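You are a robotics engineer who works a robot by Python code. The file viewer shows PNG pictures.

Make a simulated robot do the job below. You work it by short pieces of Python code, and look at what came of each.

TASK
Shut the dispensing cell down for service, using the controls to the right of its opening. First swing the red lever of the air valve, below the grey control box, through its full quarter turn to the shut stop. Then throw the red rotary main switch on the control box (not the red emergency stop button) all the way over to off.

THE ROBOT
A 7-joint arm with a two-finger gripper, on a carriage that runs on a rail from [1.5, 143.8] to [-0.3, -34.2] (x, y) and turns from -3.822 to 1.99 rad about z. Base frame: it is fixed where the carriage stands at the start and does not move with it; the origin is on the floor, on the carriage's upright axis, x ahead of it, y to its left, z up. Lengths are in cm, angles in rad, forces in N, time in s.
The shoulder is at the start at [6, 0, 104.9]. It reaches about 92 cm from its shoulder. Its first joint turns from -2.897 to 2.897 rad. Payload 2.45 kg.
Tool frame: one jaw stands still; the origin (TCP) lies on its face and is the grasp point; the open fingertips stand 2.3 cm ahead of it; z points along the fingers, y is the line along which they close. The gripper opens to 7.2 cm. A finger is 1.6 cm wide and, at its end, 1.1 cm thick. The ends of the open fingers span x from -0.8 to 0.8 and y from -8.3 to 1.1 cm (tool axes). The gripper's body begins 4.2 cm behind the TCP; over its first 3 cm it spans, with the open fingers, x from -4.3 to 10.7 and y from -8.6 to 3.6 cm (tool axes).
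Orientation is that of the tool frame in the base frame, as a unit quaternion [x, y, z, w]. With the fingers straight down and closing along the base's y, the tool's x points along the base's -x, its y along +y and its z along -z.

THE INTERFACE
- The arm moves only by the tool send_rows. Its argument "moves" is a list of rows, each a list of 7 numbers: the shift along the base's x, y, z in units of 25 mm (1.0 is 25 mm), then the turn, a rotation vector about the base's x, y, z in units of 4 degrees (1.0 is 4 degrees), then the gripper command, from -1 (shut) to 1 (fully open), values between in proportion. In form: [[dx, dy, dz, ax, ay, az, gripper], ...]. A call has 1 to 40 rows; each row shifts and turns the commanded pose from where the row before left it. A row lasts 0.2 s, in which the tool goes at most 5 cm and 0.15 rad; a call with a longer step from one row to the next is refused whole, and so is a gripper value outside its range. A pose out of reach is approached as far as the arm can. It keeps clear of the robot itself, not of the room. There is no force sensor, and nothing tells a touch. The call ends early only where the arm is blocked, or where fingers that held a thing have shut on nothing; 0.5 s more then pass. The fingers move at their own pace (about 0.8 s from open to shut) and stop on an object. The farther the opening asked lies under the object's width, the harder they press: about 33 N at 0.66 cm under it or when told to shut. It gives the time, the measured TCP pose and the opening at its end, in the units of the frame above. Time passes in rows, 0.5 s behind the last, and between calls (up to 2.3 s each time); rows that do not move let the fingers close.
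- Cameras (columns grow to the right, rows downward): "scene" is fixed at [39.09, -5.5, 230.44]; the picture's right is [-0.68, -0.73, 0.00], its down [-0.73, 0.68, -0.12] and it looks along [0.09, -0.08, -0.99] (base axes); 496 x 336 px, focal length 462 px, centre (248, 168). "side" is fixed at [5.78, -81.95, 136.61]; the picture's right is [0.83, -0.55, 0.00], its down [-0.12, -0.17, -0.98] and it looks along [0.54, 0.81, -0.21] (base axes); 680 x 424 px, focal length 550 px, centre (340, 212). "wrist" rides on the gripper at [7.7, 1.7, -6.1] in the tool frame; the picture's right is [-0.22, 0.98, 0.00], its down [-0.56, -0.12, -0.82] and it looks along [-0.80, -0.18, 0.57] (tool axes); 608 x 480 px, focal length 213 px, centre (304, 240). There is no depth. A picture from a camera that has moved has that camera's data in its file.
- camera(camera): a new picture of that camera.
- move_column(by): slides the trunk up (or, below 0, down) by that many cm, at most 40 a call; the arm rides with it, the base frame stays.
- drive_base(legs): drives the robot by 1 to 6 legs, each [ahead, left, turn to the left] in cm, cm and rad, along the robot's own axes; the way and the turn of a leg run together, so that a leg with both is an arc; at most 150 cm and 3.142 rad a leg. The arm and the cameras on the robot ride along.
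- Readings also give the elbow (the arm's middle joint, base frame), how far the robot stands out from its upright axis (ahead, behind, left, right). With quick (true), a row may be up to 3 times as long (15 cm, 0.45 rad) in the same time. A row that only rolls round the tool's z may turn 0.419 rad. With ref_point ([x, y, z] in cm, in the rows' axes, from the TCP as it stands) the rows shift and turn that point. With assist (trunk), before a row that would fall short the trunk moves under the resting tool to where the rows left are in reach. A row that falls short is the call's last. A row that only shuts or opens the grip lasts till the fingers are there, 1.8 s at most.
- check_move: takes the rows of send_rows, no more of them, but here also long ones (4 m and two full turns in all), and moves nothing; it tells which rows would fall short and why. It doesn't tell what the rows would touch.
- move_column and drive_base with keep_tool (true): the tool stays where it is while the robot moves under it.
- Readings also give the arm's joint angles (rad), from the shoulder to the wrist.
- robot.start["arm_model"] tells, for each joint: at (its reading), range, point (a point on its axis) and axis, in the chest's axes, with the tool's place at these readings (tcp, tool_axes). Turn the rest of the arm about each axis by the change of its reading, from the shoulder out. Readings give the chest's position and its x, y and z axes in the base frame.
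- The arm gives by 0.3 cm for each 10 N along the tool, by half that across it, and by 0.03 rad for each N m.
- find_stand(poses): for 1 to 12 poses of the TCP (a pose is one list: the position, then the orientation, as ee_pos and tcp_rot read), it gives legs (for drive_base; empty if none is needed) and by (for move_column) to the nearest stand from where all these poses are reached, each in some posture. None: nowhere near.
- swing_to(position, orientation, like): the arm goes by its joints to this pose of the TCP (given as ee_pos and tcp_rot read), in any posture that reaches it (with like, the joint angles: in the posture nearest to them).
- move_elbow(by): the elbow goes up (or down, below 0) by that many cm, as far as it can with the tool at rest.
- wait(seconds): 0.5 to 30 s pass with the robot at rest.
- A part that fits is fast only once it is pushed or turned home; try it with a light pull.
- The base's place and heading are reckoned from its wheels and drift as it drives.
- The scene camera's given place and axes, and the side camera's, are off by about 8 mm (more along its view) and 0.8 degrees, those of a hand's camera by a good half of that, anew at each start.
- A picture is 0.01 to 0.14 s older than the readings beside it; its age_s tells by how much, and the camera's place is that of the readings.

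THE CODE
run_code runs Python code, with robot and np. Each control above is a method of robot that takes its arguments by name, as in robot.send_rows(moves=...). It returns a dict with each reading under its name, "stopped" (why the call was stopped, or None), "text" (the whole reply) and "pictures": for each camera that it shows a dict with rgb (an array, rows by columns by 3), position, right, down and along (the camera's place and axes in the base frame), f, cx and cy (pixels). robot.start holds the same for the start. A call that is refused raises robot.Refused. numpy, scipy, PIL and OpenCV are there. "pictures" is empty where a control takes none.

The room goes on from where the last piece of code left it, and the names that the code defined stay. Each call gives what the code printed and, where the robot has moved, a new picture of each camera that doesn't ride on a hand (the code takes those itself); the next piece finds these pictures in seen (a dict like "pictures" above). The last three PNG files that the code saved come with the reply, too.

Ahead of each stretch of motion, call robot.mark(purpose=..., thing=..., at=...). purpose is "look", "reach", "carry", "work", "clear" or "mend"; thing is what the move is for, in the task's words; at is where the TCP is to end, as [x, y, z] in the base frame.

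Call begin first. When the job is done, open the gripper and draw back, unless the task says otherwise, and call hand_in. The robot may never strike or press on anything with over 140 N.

Request:
begin()

```text
The code runs in /workdir/runs/start0.
t: 0.0
ee_pos: [39.18, -10.56, 130.44]
tcp_rot: [-0.001, 1.0, 0.0, 0.001]
opening: 7.18
joint angles: [0.56, -0.04, 0.241, 1.632, -0.59, 1.878, -0.92]
elbow: [8.32, -0.11, 145.47]
trunk travel left (down, up): [-53.2, 5.8]
robot x, y, heading: [-0.15, 0.09, 0.001]
stands out: [45.6, 22.8, 165.0, 55.3]
chest position: [0.01, 0.0, 104.93]
chest axes: [[1.0, 0.0, 0.0], [0.0, 1.0, 0.0], [0.0, 0.0, 1.0]]
at 0 s; pictures: scene, side
```

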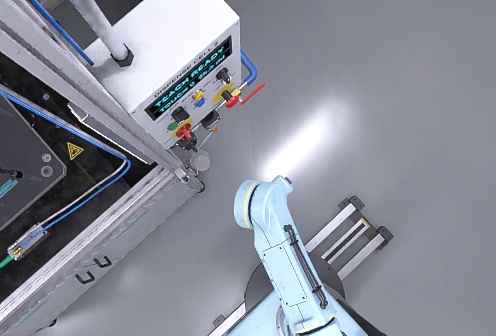

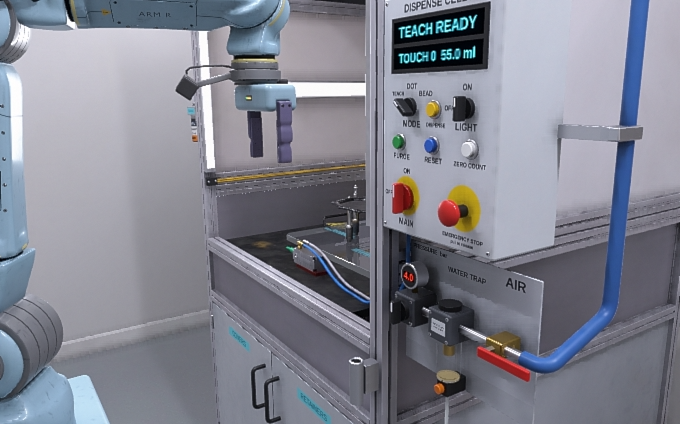

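```python
import numpy as np, cv2
from PIL import Image
print(robot.start.keys())
print(robot.start['text'])
print(robot.start['arm_model'])
P={}
for c in ['scene','side','wrist']:
    r=robot.camera(camera=c)
    P[c]=r['pictures'][c]
    print(c,{k:v for k,v in P[c].items() if k!='rgb'})
def crop(p,x0,y0,x1,y1,s,name):
    im=Image.fromarray(p['rgb']).crop((x0,y0,x1,y1)).resize(((x1-x0)*s,(y1-y0)*s),Image.BICUBIC)
    im.save(name)
crop(P['scene'],130,30,290,200,6,'a.png')
crop(P['side'],360,150,580,424,4,'b.png')
crop(P['wrist'],0,0,608,480,2,'c.png')
```

```text
dict_keys(['stopped', 'text', 't', 'ee_pos', 'tcp_rot', 'opening', 'joint angles', 'elbow', 'trunk travel left (down, up)', 'robot x, y, heading', 'stands out', 'chest position', 'chest axes', 'pictures', 'arm_model'])
t: 0.0
ee_pos: [39.18, -10.56, 130.44]
tcp_rot: [-0.001, 1.0, 0.0, 0.001]
opening: 7.18
joint angles: [0.56, -0.04, 0.241, 1.632, -0.59, 1.878, -0.92]
elbow: [8.32, -0.11, 145.47]
trunk travel left (down, up): [-53.2, 5.8]
robot x, y, heading: [-0.15, 0.09, 0.001]
stands out: [45.6, 22.8, 165.0, 55.3]
chest position: [0.01, 0.0, 104.93]
chest axes: [[1.0, 0.0, 0.0], [0.0, 1.0, 0.0], [0.0, 0.0, 1.0]]
{'at': [0.56043, -0.03944, 0.24155, 1.63188, -0.59062, 1.87885, -0.91926], 'range': [[-2.86234, 2.86234], [-1.46608, 2.05949], [-2.56563, 2.56563], [0.03491, 2.56563], [-2.86234, 2.86234], [-2.86234, 2.86234], [-3.00197, 3.00197]], 'point': [[6.0, 0.0, -16.84], [6.0, 0.0, 0.0], [5.59, 0.26, 12.17], [8.28, -0.35, 40.7], [18.22, -3.59, 44.29], [39.14, -10.51, 43.79], [39.14, -10.51, 36.79]], 'axis': [[0.0, 0.0, -1.0], [0.5315, 0.8471, 0.0], [-0.0334, 0.021, 0.9992], [0.3136, 0.9495, -0.0094], [0.9492, -0.3137, -0.0228], [0.6885, 0.5251, -0.5002], [0.0, -0.0001, -1.0]], 'slides': [False, False, False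, False, False, False, False], 'tcp': [39.14, -10.51, 25.63], 'tool_axes': [[-1.0, -0.0001, 0.0], [-0.0001, 1.0, -0.0001], [0.0, -0.0001, -1.0]]}
scene {'position': array([ 39.09,  -5.5 , 230.44]), 'right': array([-0.6806, -0.7327,  0.    ]), 'down': array([-0.727 ,  0.6753, -0.1239]), 'along': array([ 0.0908, -0.0843, -0.9923]), 'f': 461.6, 'cx': 248.0, 'cy': 168.0, 'age_s': 0.024}
side {'position': array([  5.78, -81.95, 136.61]), 'right': array([ 0.8333, -0.5528,  0.    ]), 'down': array([-0.1153, -0.1739, -0.978 ]), 'along': array([ 0.5406,  0.815 , -0.2086]), 'f': 549.9, 'cx': 340.0, 'cy': 212.0, 'age_s': 0.047}
wrist {'position': array([ 31.42,  -8.83, 136.59]), 'right': array([ 2.181e-01,  9.760e-01, -7.000e-04]), 'down': array([ 0.5594, -0.1244,  0.8195]), 'along': array([ 0.7998, -0.1791, -0.573 ]), 'f': 213.3, 'cx': 304.0, 'cy': 240.0, 'age_s': 0.018}
at 0 s; pictures: a.png, b.png, c.png
```

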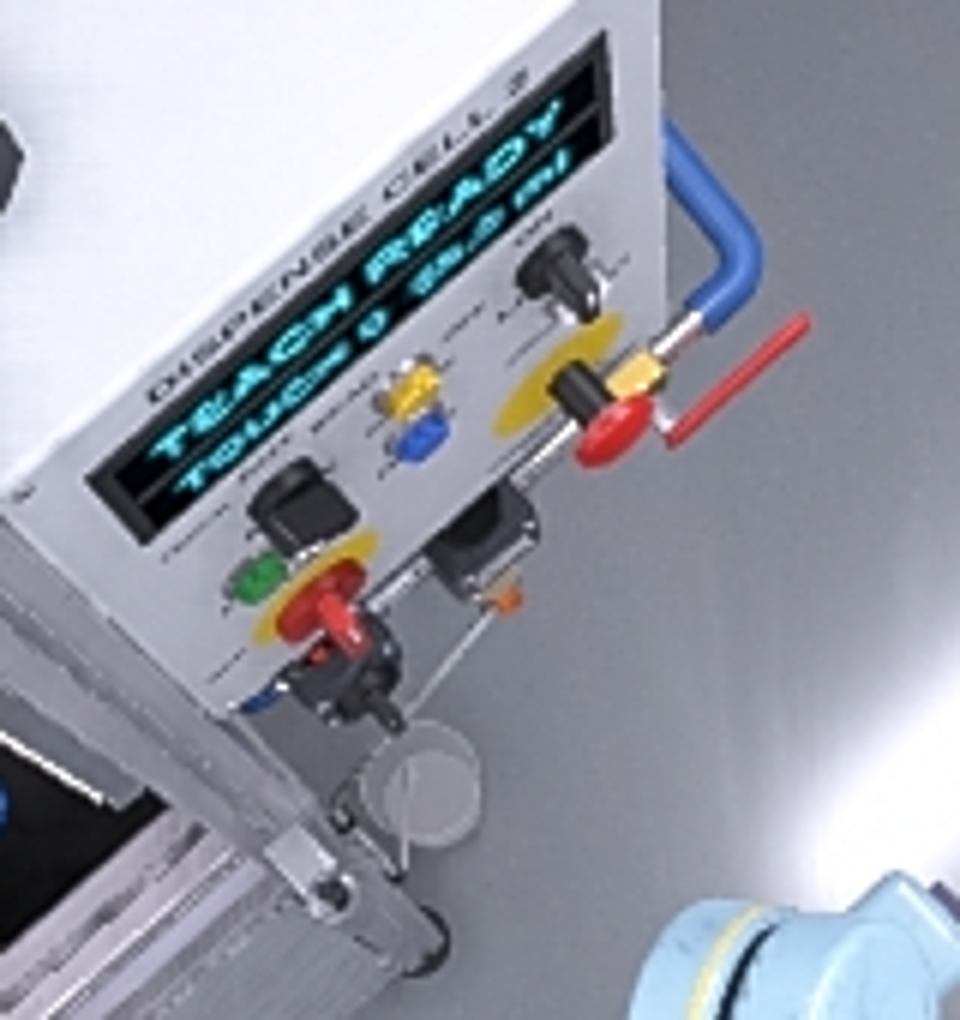

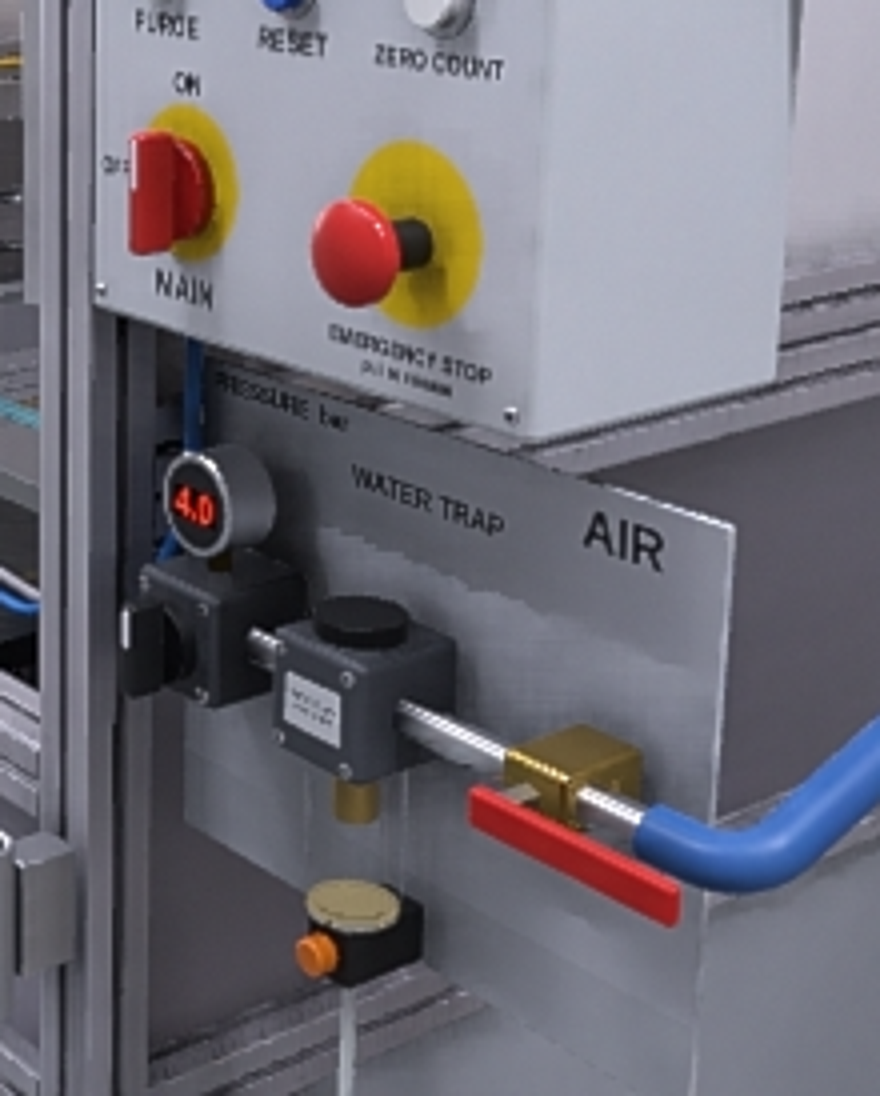

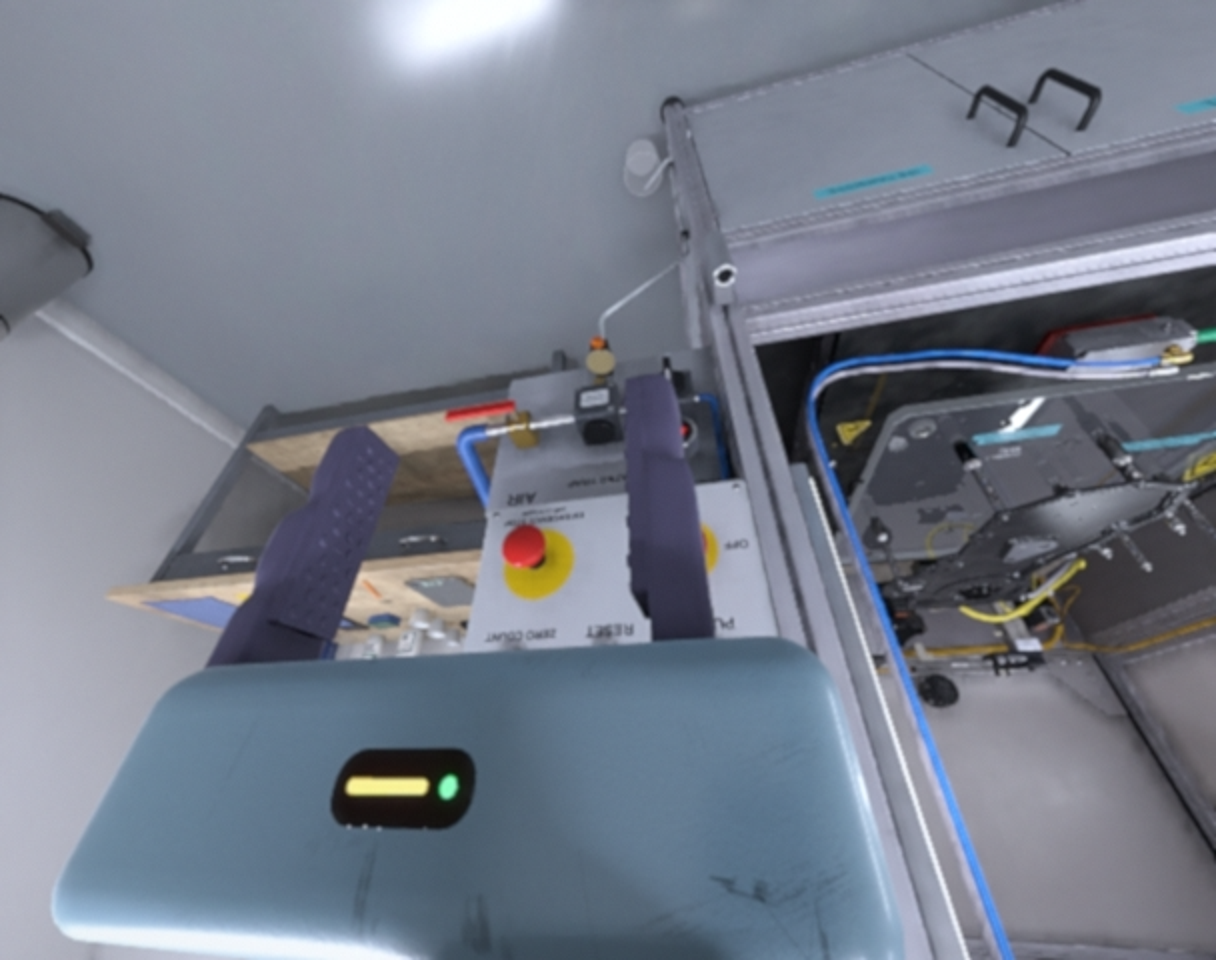

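```python
from PIL import ImageDraw
def cropg(p,x0,y0,x1,y1,s,name,step=10,pts=None):
    im=Image.fromarray(p['rgb']).crop((x0,y0,x1,y1)).resize(((x1-x0)*s,(y1-y0)*s),Image.BICUBIC)
    d=ImageDraw.Draw(im)
    for x in range((x0//step+1)*step,x1,step):
        d.line([((x-x0)*s,0),((x-x0)*s,8)],fill=(255,255,0)); d.text(((x-x0)*s+2,8),str(x),fill=(255,255,0))
    for y in range((y0//step+1)*step,y1,step):
        d.line([(0,(y-y0)*s),(8,(y-y0)*s)],fill=(255,255,0)); d.text((10,(y-y0)*s-4),str(y),fill=(255,255,0))
    if pts is not None:
        for u,v in pts:
            X,Y=(u-x0)*s,(v-y0)*s
            d.ellipse([X-2,Y-2,X+2,Y+2],outline=(0,255,0))
    im.save(name)
cropg(P['scene'],220,70,280,120,16,'a.png')
cropg(P['side'],465,320,545,390,12,'b.png')
cropg(P['wrist'],210,160,390,320,6,'c.png')
```

```text
at 0 s; pictures: a.png, b.png, c.png
```

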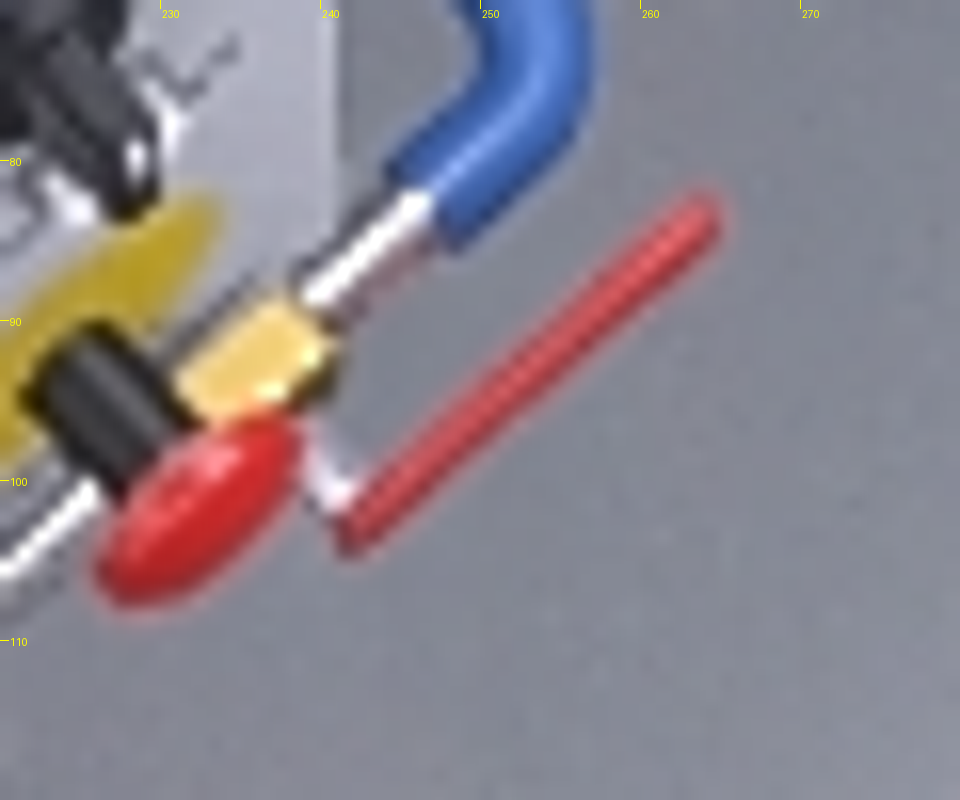

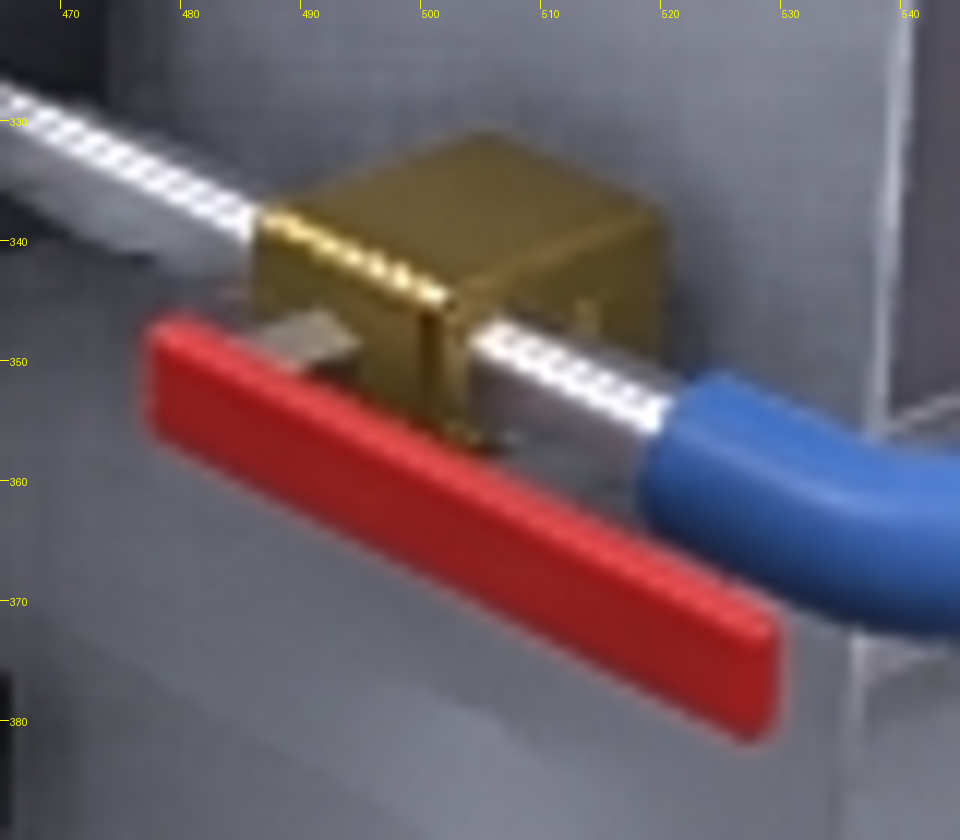

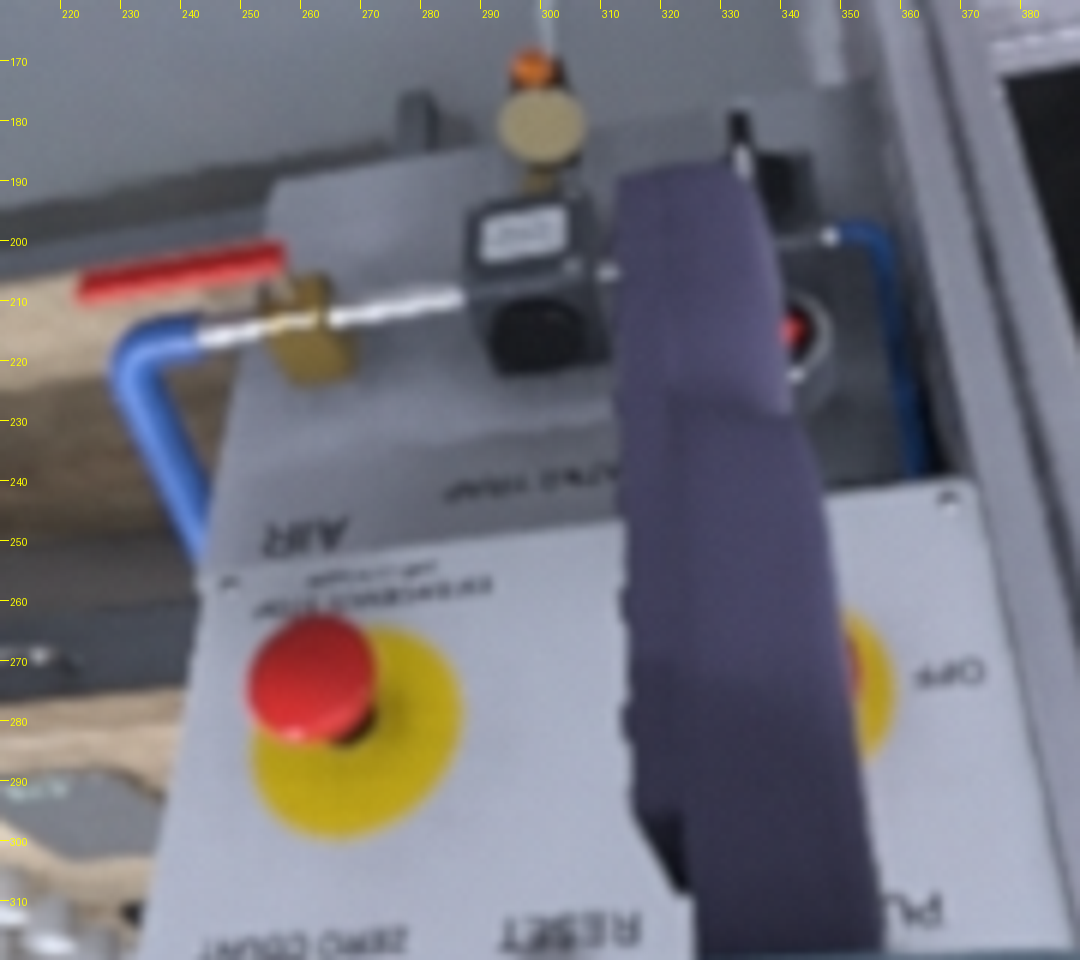

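```python
def ray(p,u,v):
    d=p['along']+p['right']*(u-p['cx'])/p['f']+p['down']*(v-p['cy'])/p['f']
    return np.array(p['position'],float),d/np.linalg.norm(d)
def proj(p,X):
    d=np.array(X,float)-p['position']; z=d@p['along']
    return np.array([p['cx']+p['f']*(d@p['right'])/z,p['cy']+p['f']*(d@p['down'])/z])
def tri(obs):
    A=np.zeros((3,3));b=np.zeros(3)
    for p,u,v in obs:
        o,d=ray(p,u,v);M=np.eye(3)-np.outer(d,d);A+=M;b+=M@o
    X=np.linalg.solve(A,b)
    return X.round(2),[ (proj(p,X)-[u,v]).round(1) for p,u,v in obs]
sc,si,w0=P['scene'],P['side'],P['wrist']
print('lever tip',tri([(sc,264.7,82.8),(si,529,376),(w0,223,208)]))
print('lever root',tri([(sc,241.3,103.7),(si,478.5,351),(w0,257.5,202.5)]))
print('estop cap',tri([(sc,232.5,101.7),(si,448.5,213),(w0,262,273)]))
print('orange',tri([(sc,214.7,130),(si,439,389),(w0,298.5,171)]))
print('box BR front',tri([(sc,241,81),(si,492,260),(w0,243.5,255)]))
print('box BL front',tri([(sc,168,149),(si,384,226),(w0,372,239.5)]))
cropg(P['scene'],160,100,220,160,16,'a.png')
cropg(P['side'],375,160,445,240,12,'b.png')
cropg(P['side'],340,0,680,424,3,'c.png',step=20)
```

```text
lever tip (array([ 66.42, -37.91,  98.23]), [array([ 0.7, -0.7]), array([-1.2,  0.1]), array([0.9, 0.2])])
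lever root (array([ 66.55, -28.52,  98.11]), [array([ 0.5, -0.7]), array([-1. ,  0.1]), array([0.7, 0. ])])
estop cap (array([ 63.95, -23.65, 119.31]), [array([ 0.8, -0.7]), array([-0.4, -0.5]), array([ 1.3, -0.5])])
orange (array([ 68.43, -18.52,  86.24]), [array([ 0.5, -0.5]), array([-0.9,  0.5]), array([0.7, 0.4])])
box BR front (array([ 67.49, -29.9 , 112.89]), [array([1.5, 1.1]), array([ 2.3, -0.1]), array([1.9, 0.6])])
box BL front (array([ 67.55,  -3.54, 112.7 ]), [array([-0.5,  0.5]), array([-0.3,  0.1]), array([-1.1,  0.4])])
at 0 s; pictures: a.png, b.png, c.png
```

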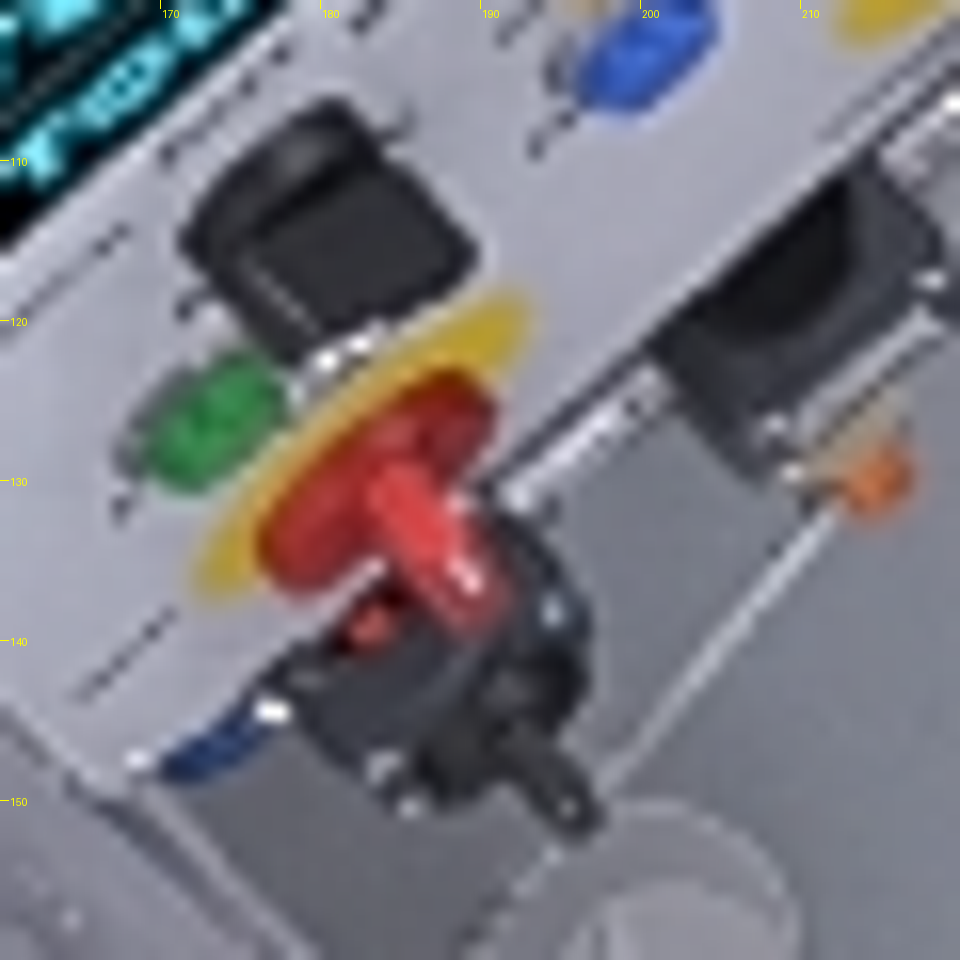

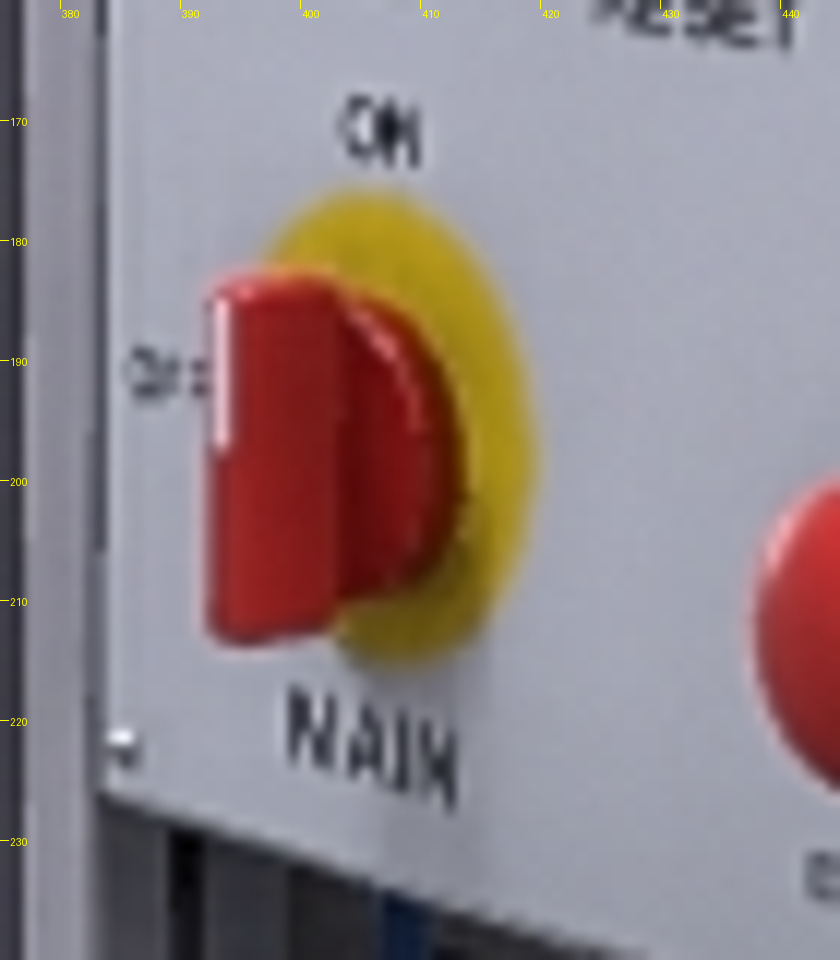

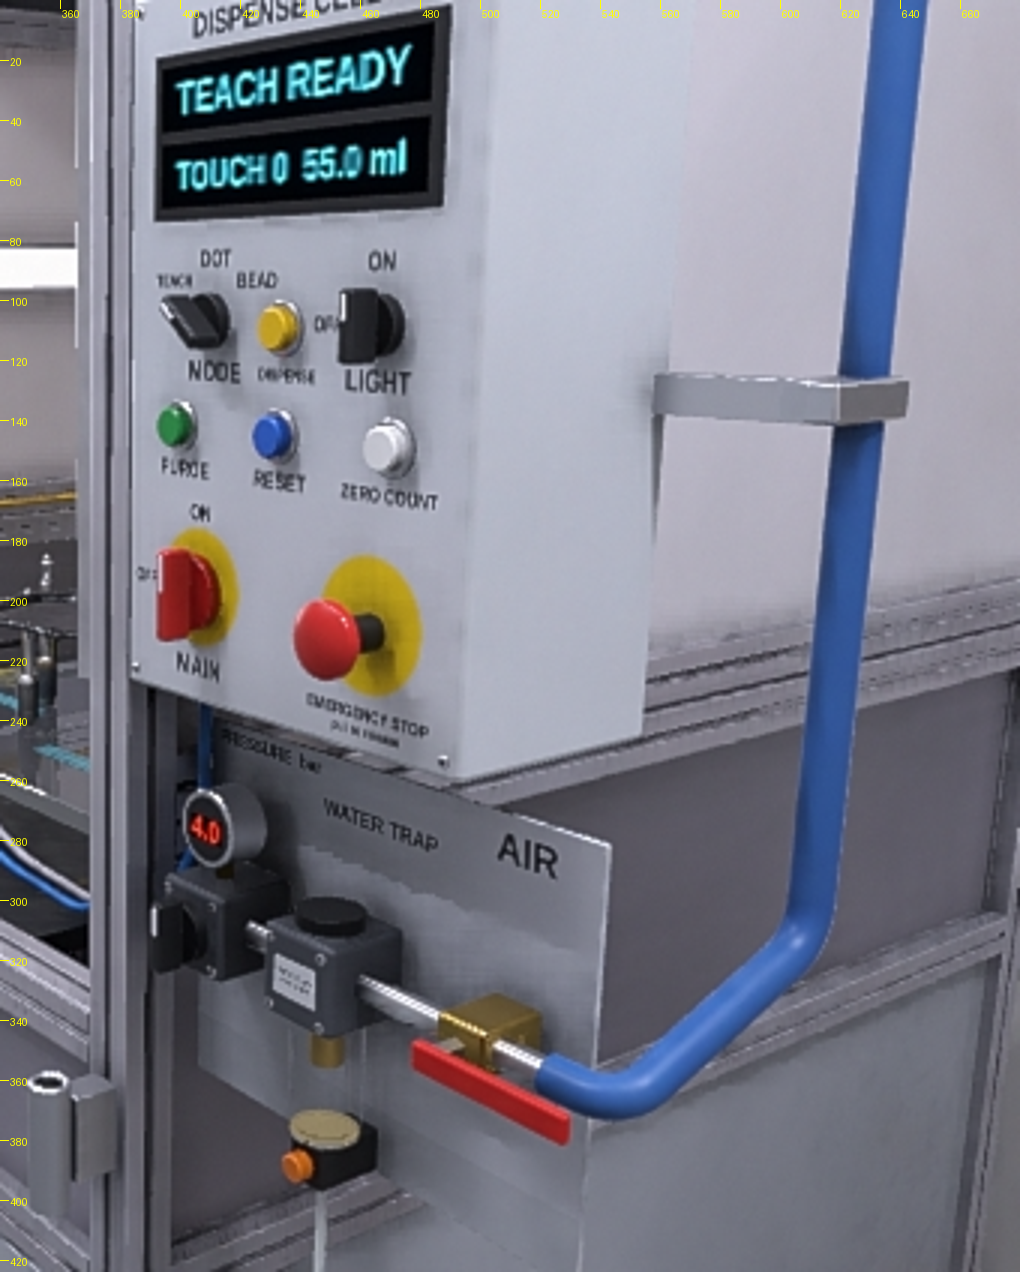

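```python
from scipy.spatial.transform import Rotation as Rot, Slerp
print('switch top front',tri([(sc,189,136),(si,393.5,184.5)]))
print('yellow centre',tri([(sc,182.5,127.8),(si,407,195.8)]))
print('hose end',tri([(sc,246.5,83),(si,521.5,358),(w0,243,215.5)]))
print('brass front top R',tri([(sc,241,91.5),(si,502.5,345)]))
def onx(p,u,v,x):
    o,d=ray(p,u,v); return (o+d*(x-o[0])/d[0]).round(2)
for uv in [(393.5,184),(393.5,197.5),(393.5,213)]: print(onx(si,*uv,64))
for uv in [(477.3,348),(477.3,356),(528.5,373),(528.5,382)]: print(onx(si,*uv,66.1))
print('holder',tri([(sc,130+330/6,30+893/6),(si,356,360.5),(w0,362,137.5)]))
def state():
    r=robot.camera(camera='wrist'); return r
r=state(); print(r.keys())
R0=Rot.from_quat(robot.start['tcp_rot']); p0=np.array(robot.start['ee_pos'])
RA=Rot.from_matrix(np.array([[0,1,0],[0,0,1],[1,0,0]]).T)
RB=Rot.from_matrix(np.array([[0,-1,0],[0,0,-1],[1,0,0]]).T)
def rows_from(poses,p,R):
    rows=[]
    for q,Q,g in poses:
        q=np.array(q,float)
        rows.append(list((q-p)/2.5)+list(np.degrees((Q*R.inv()).as_rotvec())/4)+[g]); p,R=q,Q
    return [[float(x) for x in r] for r in rows]
def line(p,R,q,Q,n,g0,g1=None,ease=True):
    g1=g0 if g1 is None else g1
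    s=Slerp([0,1],Rot.concatenate([R,Q])); out=[]
    for i in range(1,n+1):
        t=i/n
        if ease: t=t*t*(3-2*t)
        out.append((np.array(p)+(np.array(q)-p)*t,s(t),g0+(g1-g0)*t))
    return out
def arc(p,R,c,ax,ang,n,g):
    out=[]
    for i in range(1,n+1):
        D=Rot.from_rotvec(np.array(ax,float)*np.radians(ang)*i/n)
        out.append((c+D.apply(p-c),D*R,g))
    return out
piv=np.array([66.5,-29.3,98.1])
for Rg,sg in [(RA,1),(RB,-1)]:
    pre=np.array([57,-36,98.1+sg*1.3]); gr=np.array([65.2,-36,98.1+sg*.8])
    ps=line(p0,R0,pre,Rg,8,0,ease=False)+[(gr,Rg,0)]
    print(robot.check_move(moves=rows_from(ps,p0,R0))['text'])
    a=arc(gr,Rg,piv,[1,0,0],93,6,0); ps+=a
    e,E,_=a[-1]
    ps+=[(e-[8,0,0],E,0),(np.array([56,-9.5-sg*.7,119.3]),E,0),(np.array([63.7,-9.5-sg*.7,119.3]),E,0)]
    ps+=arc(ps[-1][0],E,np.array([64,-9.5,119.3]),[1,0,0],-98,6,0)
    print(robot.check_move(moves=rows_from(ps,p0,R0))['text'])
```

```text
switch top front (array([ 64.45,  -9.73, 121.62]), [array([-0.1, -0.6]), array([-0.9,  0.1])])
yellow centre (array([ 67.48,  -9.95, 119.41]), [array([-0. , -0.1]), array([-0.2,  0. ])])
hose end (array([ 69.96, -33.94,  98.37]), [array([ 0.9, -0.7]), array([-0.4, -0.5]), array([ 1.1, -0.3])])
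brass front top R (array([ 69.21, -30.68,  99.22]), [array([-0. , -0.9]), array([-1.8,  0.3])])
[ 64.   -10.51 121.88]
[ 64.   -10.58 119.57]
[ 64.   -10.67 116.9 ]
[ 66.1  -28.85  98.88]
[ 66.1  -28.94  97.59]
[ 66.1  -38.22  98.94]
[ 66.1  -38.33  97.63]
holder (array([63.13, -0.98, 85.49]), [array([0.6, 0.4]), array([-0.5,  1.2]), array([0.6, 1.9])])
dict_keys(['stopped', 'text', 'taken', 'pictures'])
every row is in reach
every row is in reach
every row is in reach
every row is in reach
at 0 s; pictures: scene, side
```

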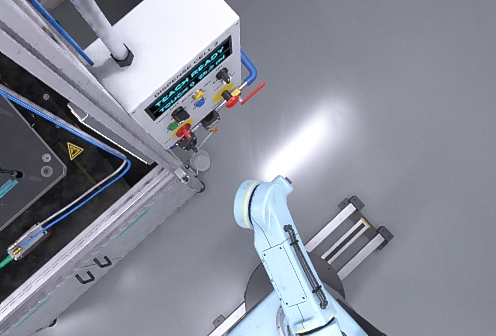

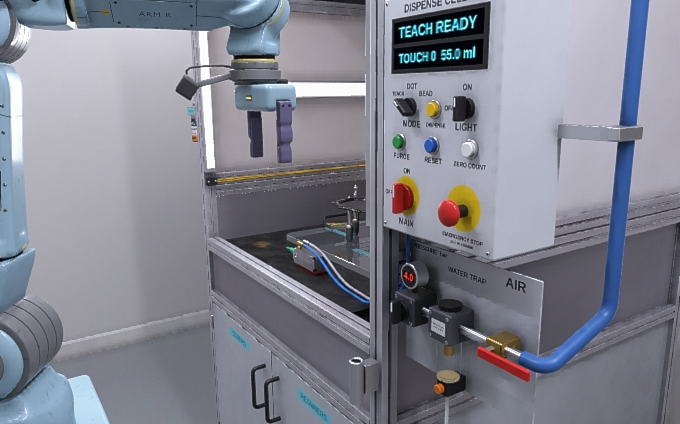

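```python
M=robot.start['arm_model']
q0=np.array(M['at']); lim=np.array(M['range'])
def fk(q,chest=np.array([0,0,104.93])):
    p=np.array(M['tcp'],float); R=Rot.from_matrix(np.array(M['tool_axes']).T)
    for i in range(6,-1,-1):
        a=np.array(M['axis'][i]);a=a/np.linalg.norm(a);c=np.array(M['point'][i])
        D=Rot.from_rotvec(a*(q[i]-q0[i])); p=c+D.apply(p-c); R=D*R
    return p+chest,R
def ik(q,p,R):
    q=q.copy()
    for _ in range(12):
        a,A=fk(q); e=np.r_[(p-a)/30,(R*A.inv()).as_rotvec()]
        if np.linalg.norm(e)<1e-4: break
        J=np.zeros((6,7))
        for i in range(7):
            d=q.copy();d[i]+=1e-4;b,B=fk(d);J[:,i]=np.r_[(b-a)/30,(B*A.inv()).as_rotvec()]/1e-4
        q+=J.T@np.linalg.solve(J@J.T+1e-4*np.eye(6),e)
    return q
np.set_printoptions(suppress=True,precision=3,linewidth=160)
for Rg,sg in [(RA,1),(RB,-1)]:
    pre=np.array([57,-36,98.1+sg*1.3]); gr=np.array([65.2,-36,98.1+sg*.8])
    segs=[line(p0,R0,pre,Rg,20,0),line(pre,Rg,gr,Rg,4,0),arc(gr,Rg,piv,[1,0,0],93,10,0)]
    e,E,_=segs[-1][-1]
    s=np.array([63.7,-9.5-sg*.7,119.3])
    segs+=[line(e,E,e-[8,0,0],E,4,0),line(e-[8,0,0],E,s-[8,0,0],E,10,0),line(s-[8,0,0],E,s,E,4,0),arc(s,E,np.array([64,-9.5,119.3]),[1,0,0],-98,10,0)]
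    q=q0.copy();print(sg)
    for sgm in segs:
        for p,R,_ in sgm: q=ik(q,p,R)
        print(q)
```

```text
1
[ 1.008  0.885  0.242  1.904  1.818  1.414 -1.805]
[ 0.881  0.971  0.242  1.673  1.936  1.263 -1.688]
[ 0.996  1.157  0.527  1.772  2.011  1.233 -0.446]
[ 1.133  1.111  0.518  1.997  1.896  1.369 -0.565]
[ 1.016  0.272  0.807  2.346  2.567  1.1   -0.279]
[ 0.867  0.442  0.775  2.109  2.7    0.968 -0.387]
[ 0.509  0.342  0.334  2.107  2.62   0.999 -1.868]
-1
[ 1.136  0.979  0.42   1.89  -0.591 -1.308 -1.161]
[ 0.995  1.037  0.419  1.665 -0.579 -1.163 -1.133]
[ 1.205  1.335  0.895  1.808 -0.527 -0.965 -0.19 ]
[ 1.364  1.303  0.877  2.034 -0.55  -1.062 -0.216]
[ 1.362  0.579  1.406  2.358  0.297 -1.054 -0.243]
[ 1.118  0.672  1.243  2.119  0.302 -0.963 -0.355]
[ 0.751  0.418  0.64   2.121  0.073 -1.01  -1.507]
at 0 s; pictures: none, as the robot has not moved
```

```python
def prof(n,k=3):
    v=np.minimum(np.minimum(np.arange(1,n+1),np.arange(n,0,-1)),k).astype(float)
    return np.cumsum(v)/v.sum()
def line(p,R,q,Q,n,g0,g1=None,k=3):
    g1=g0 if g1 is None else g1
    s=Slerp([0,1],Rot.concatenate([R,Q]))
    return [(np.array(p,float)+(np.array(q,float)-p)*t,s(min(t,1)),g0+(g1-g0)*min(t,1)) for t in prof(n,k)]
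cur={'p':p0.copy(),'R':R0}
def go(ps):
    r=robot.send_rows(moves=rows_from(ps,cur['p'],cur['R']))
    print(r['text']); print('aim',ps[-1][0],ps[-1][1].as_quat())
    cur['p']=np.array(r['ee_pos'],float);cur['R']=Rot.from_quat(r['tcp_rot']);cur['r']=r
    return r
pre=np.array([58.5,-36.0,99.7])
ps=line(p0,R0,pre,RA,18,1,0.15)
print(robot.check_move(moves=rows_from(ps,p0,R0))['text'])
robot.mark(purpose='reach',thing='red lever of the air valve',at=[65.2,-36.0,98.9])
r=go(ps)
w1=robot.camera(camera='wrist')['pictures']['wrist']
cropg(w1,0,0,608,480,2,'a.png',step=50)
```

```text
every row is in reach
t: 4.2
ee_pos: [58.51, -35.93, 99.78]
tcp_rot: [0.501, 0.499, 0.501, 0.498]
opening: 4.2
joint angles: [0.983, 0.885, 0.241, 1.869, 1.845, 1.381, -1.77]
elbow: [25.34, -27.63, 127.85]
joints allow a turn about the tool's z of: [6.109, -1.222]
trunk travel left (down, up): [-53.2, 5.8]
robot x, y, heading: [-0.15, 0.09, 0.001]
stands out: [60.8, 22.8, 165.0, 55.3]
chest position: [0.01, 0.0, 104.91]
chest axes: [[1.0, 0.0, 0.0], [0.0, 1.0, 0.0], [0.0, 0.0, 1.0]]
aim [ 58.5 -36.   99.7] [0.5 0.5 0.5 0.5]
at 4 s; pictures: scene, side, a.png
```

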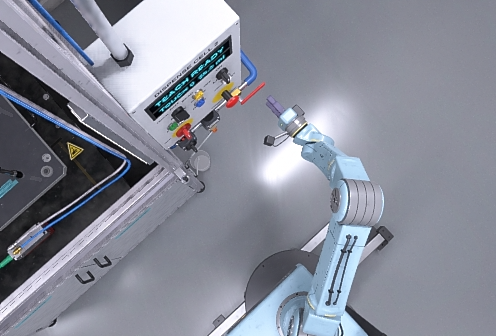

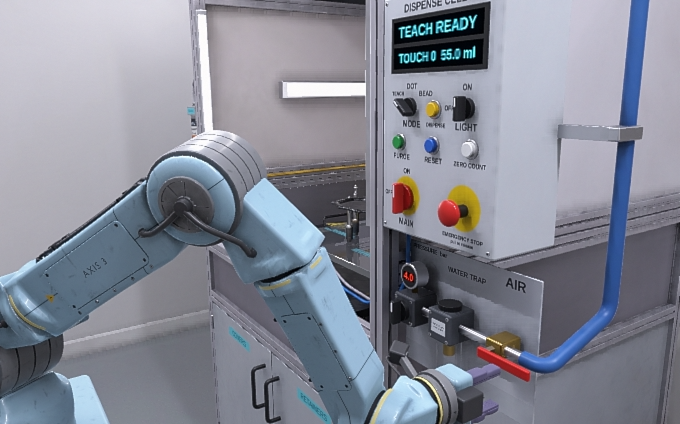

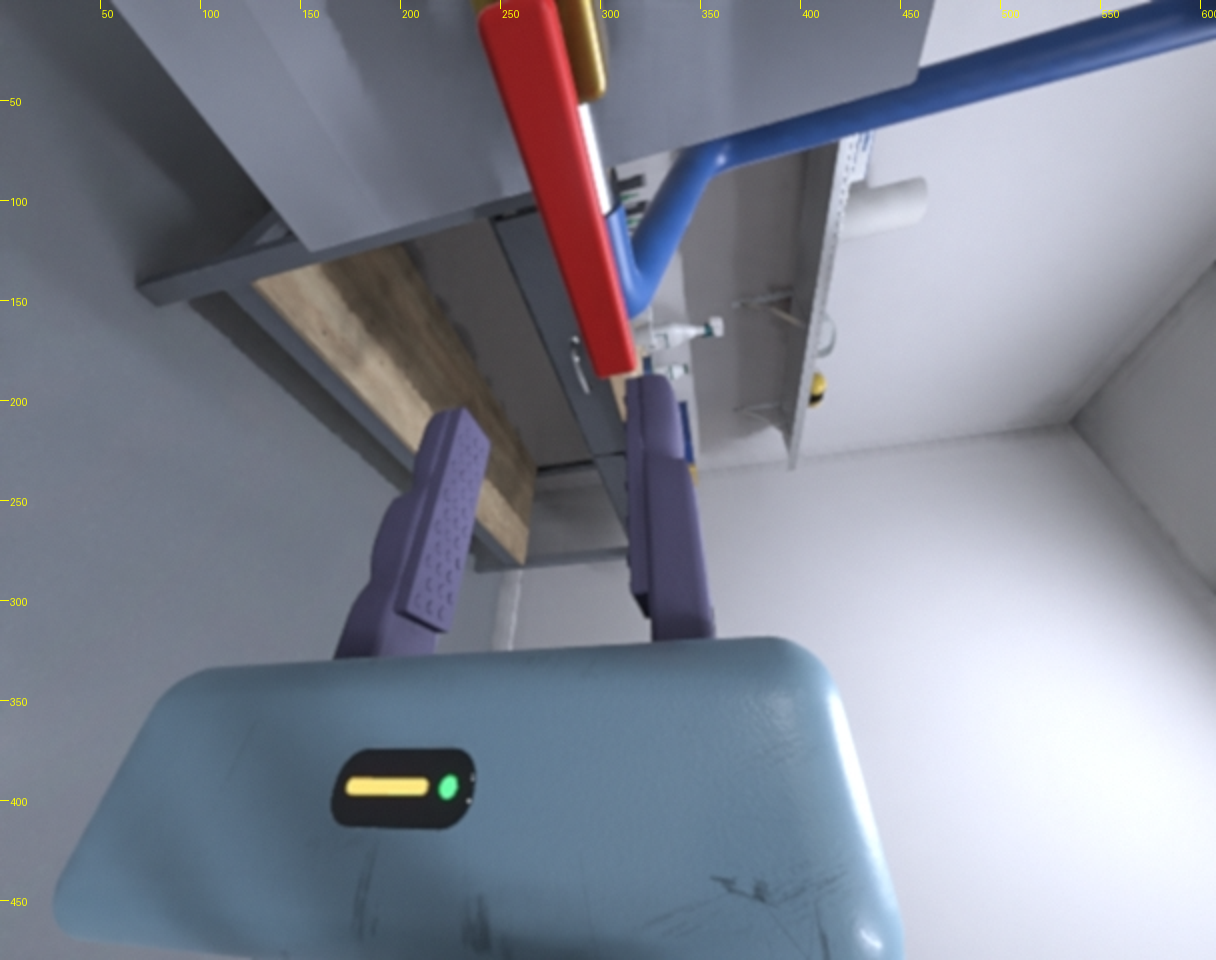

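```python
sc1,si1=seen['scene'],seen['side']
T1=(cur['p'].copy(),cur['R'])
def fpts(T,op):
    L=[[x,y,2.3] for x in(-.8,.8) for y in (0,1.1,-op,-op-1.1)]
    return [T[0]+T[1].apply(l) for l in L]
F=fpts(T1,4.2)
lev=[[x,y,z] for x in (66.15,) for y in (-28.45,-38.0) for z in (97.4,98.9)]
cropg(w1,190,0,370,250,5,'a.png',pts=[proj(w1,f) for f in F+lev])
cropg(si1,455,330,545,424,11,'b.png',pts=[proj(si1,f) for f in F+lev])
cropg(sc1,230,70,300,130,14,'c.png',pts=[proj(sc1,f) for f in F+lev])
for uv in [(297,189),(319,187),(238,9),(275,-3)]: print(onx(w1,*uv,66.15))
```

```text
[ 66.15 -40.11  98.29]
[ 66.15 -40.3  100.12]
[ 66.15 -29.53  98.29]
[ 66.15 -29.56 100.  ]
at 4 s; pictures: a.png, b.png, c.png
```

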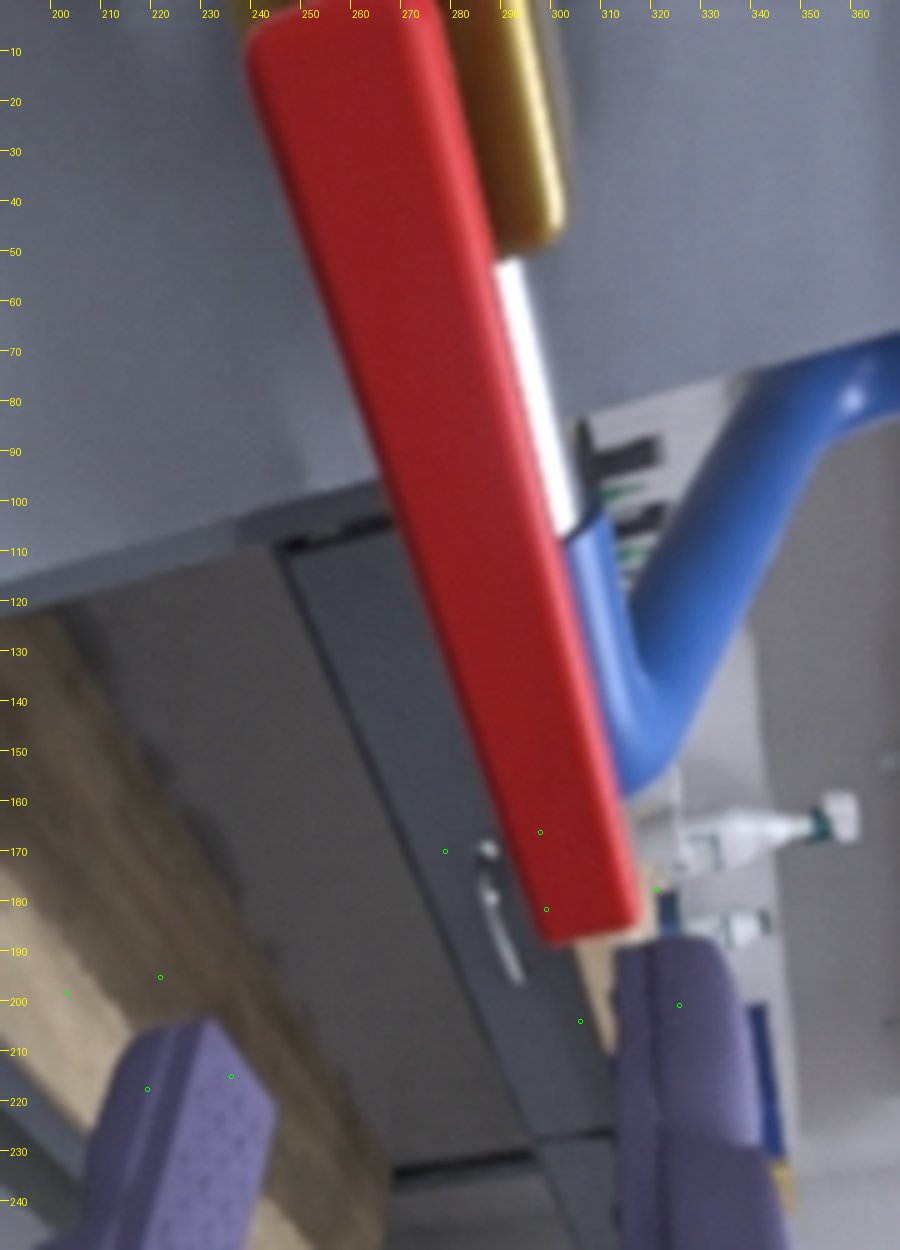

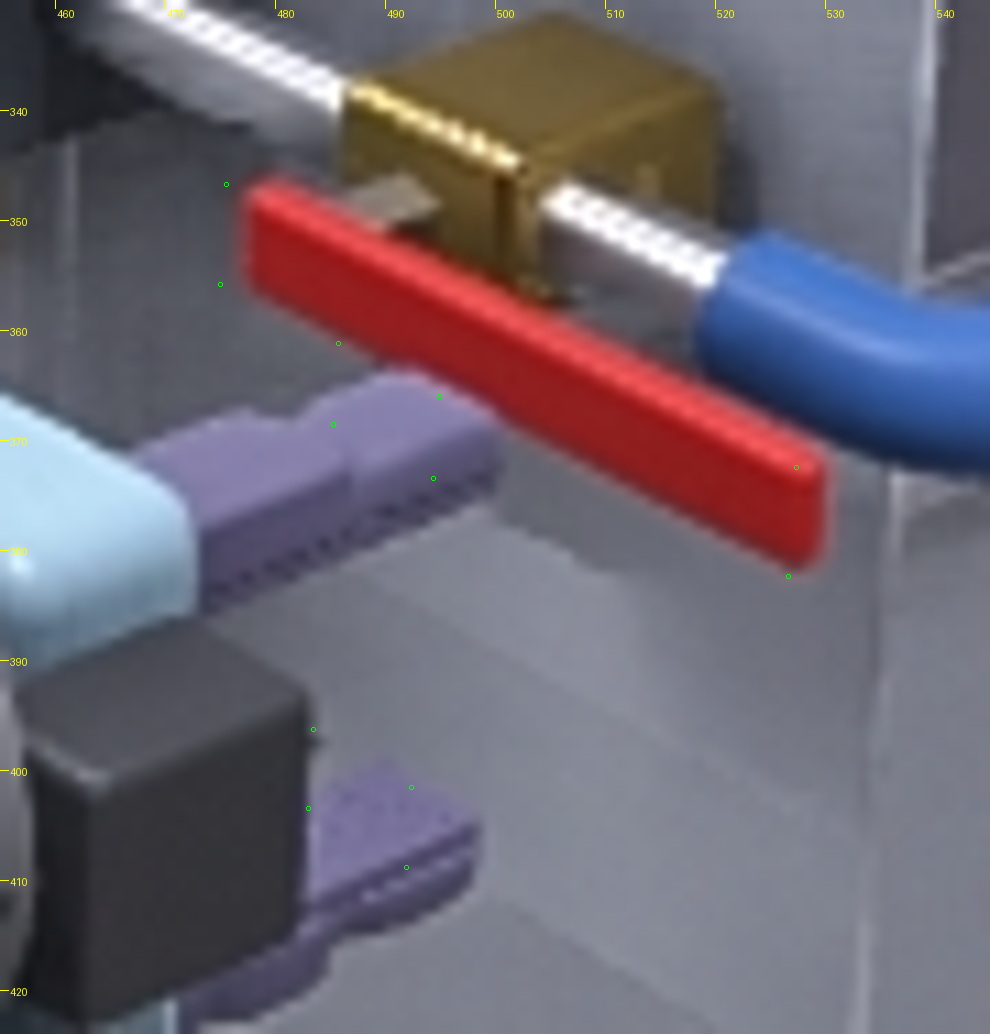

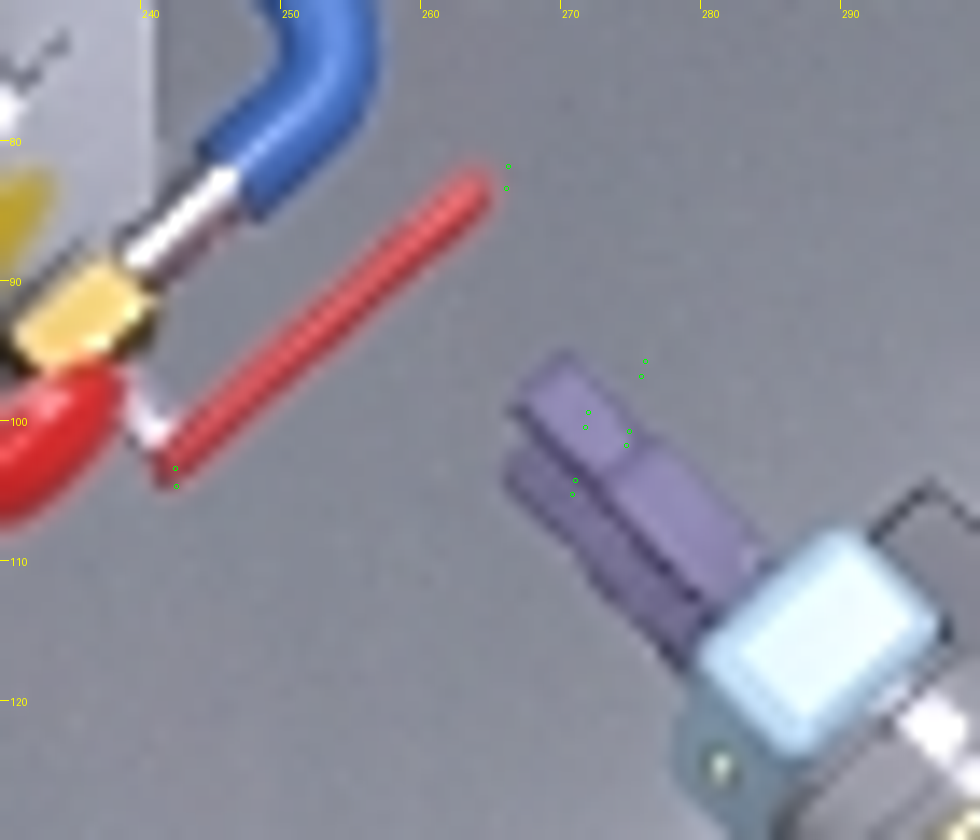

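```python
cropg(w0,160,170,360,290,6,'a.png')
cropg(si,375,200,555,330,6,'b.png')
cropg(sc,120,0,260,160,7,'c.png')
```

```text
at 4 s; pictures: a.png, b.png, c.png
```

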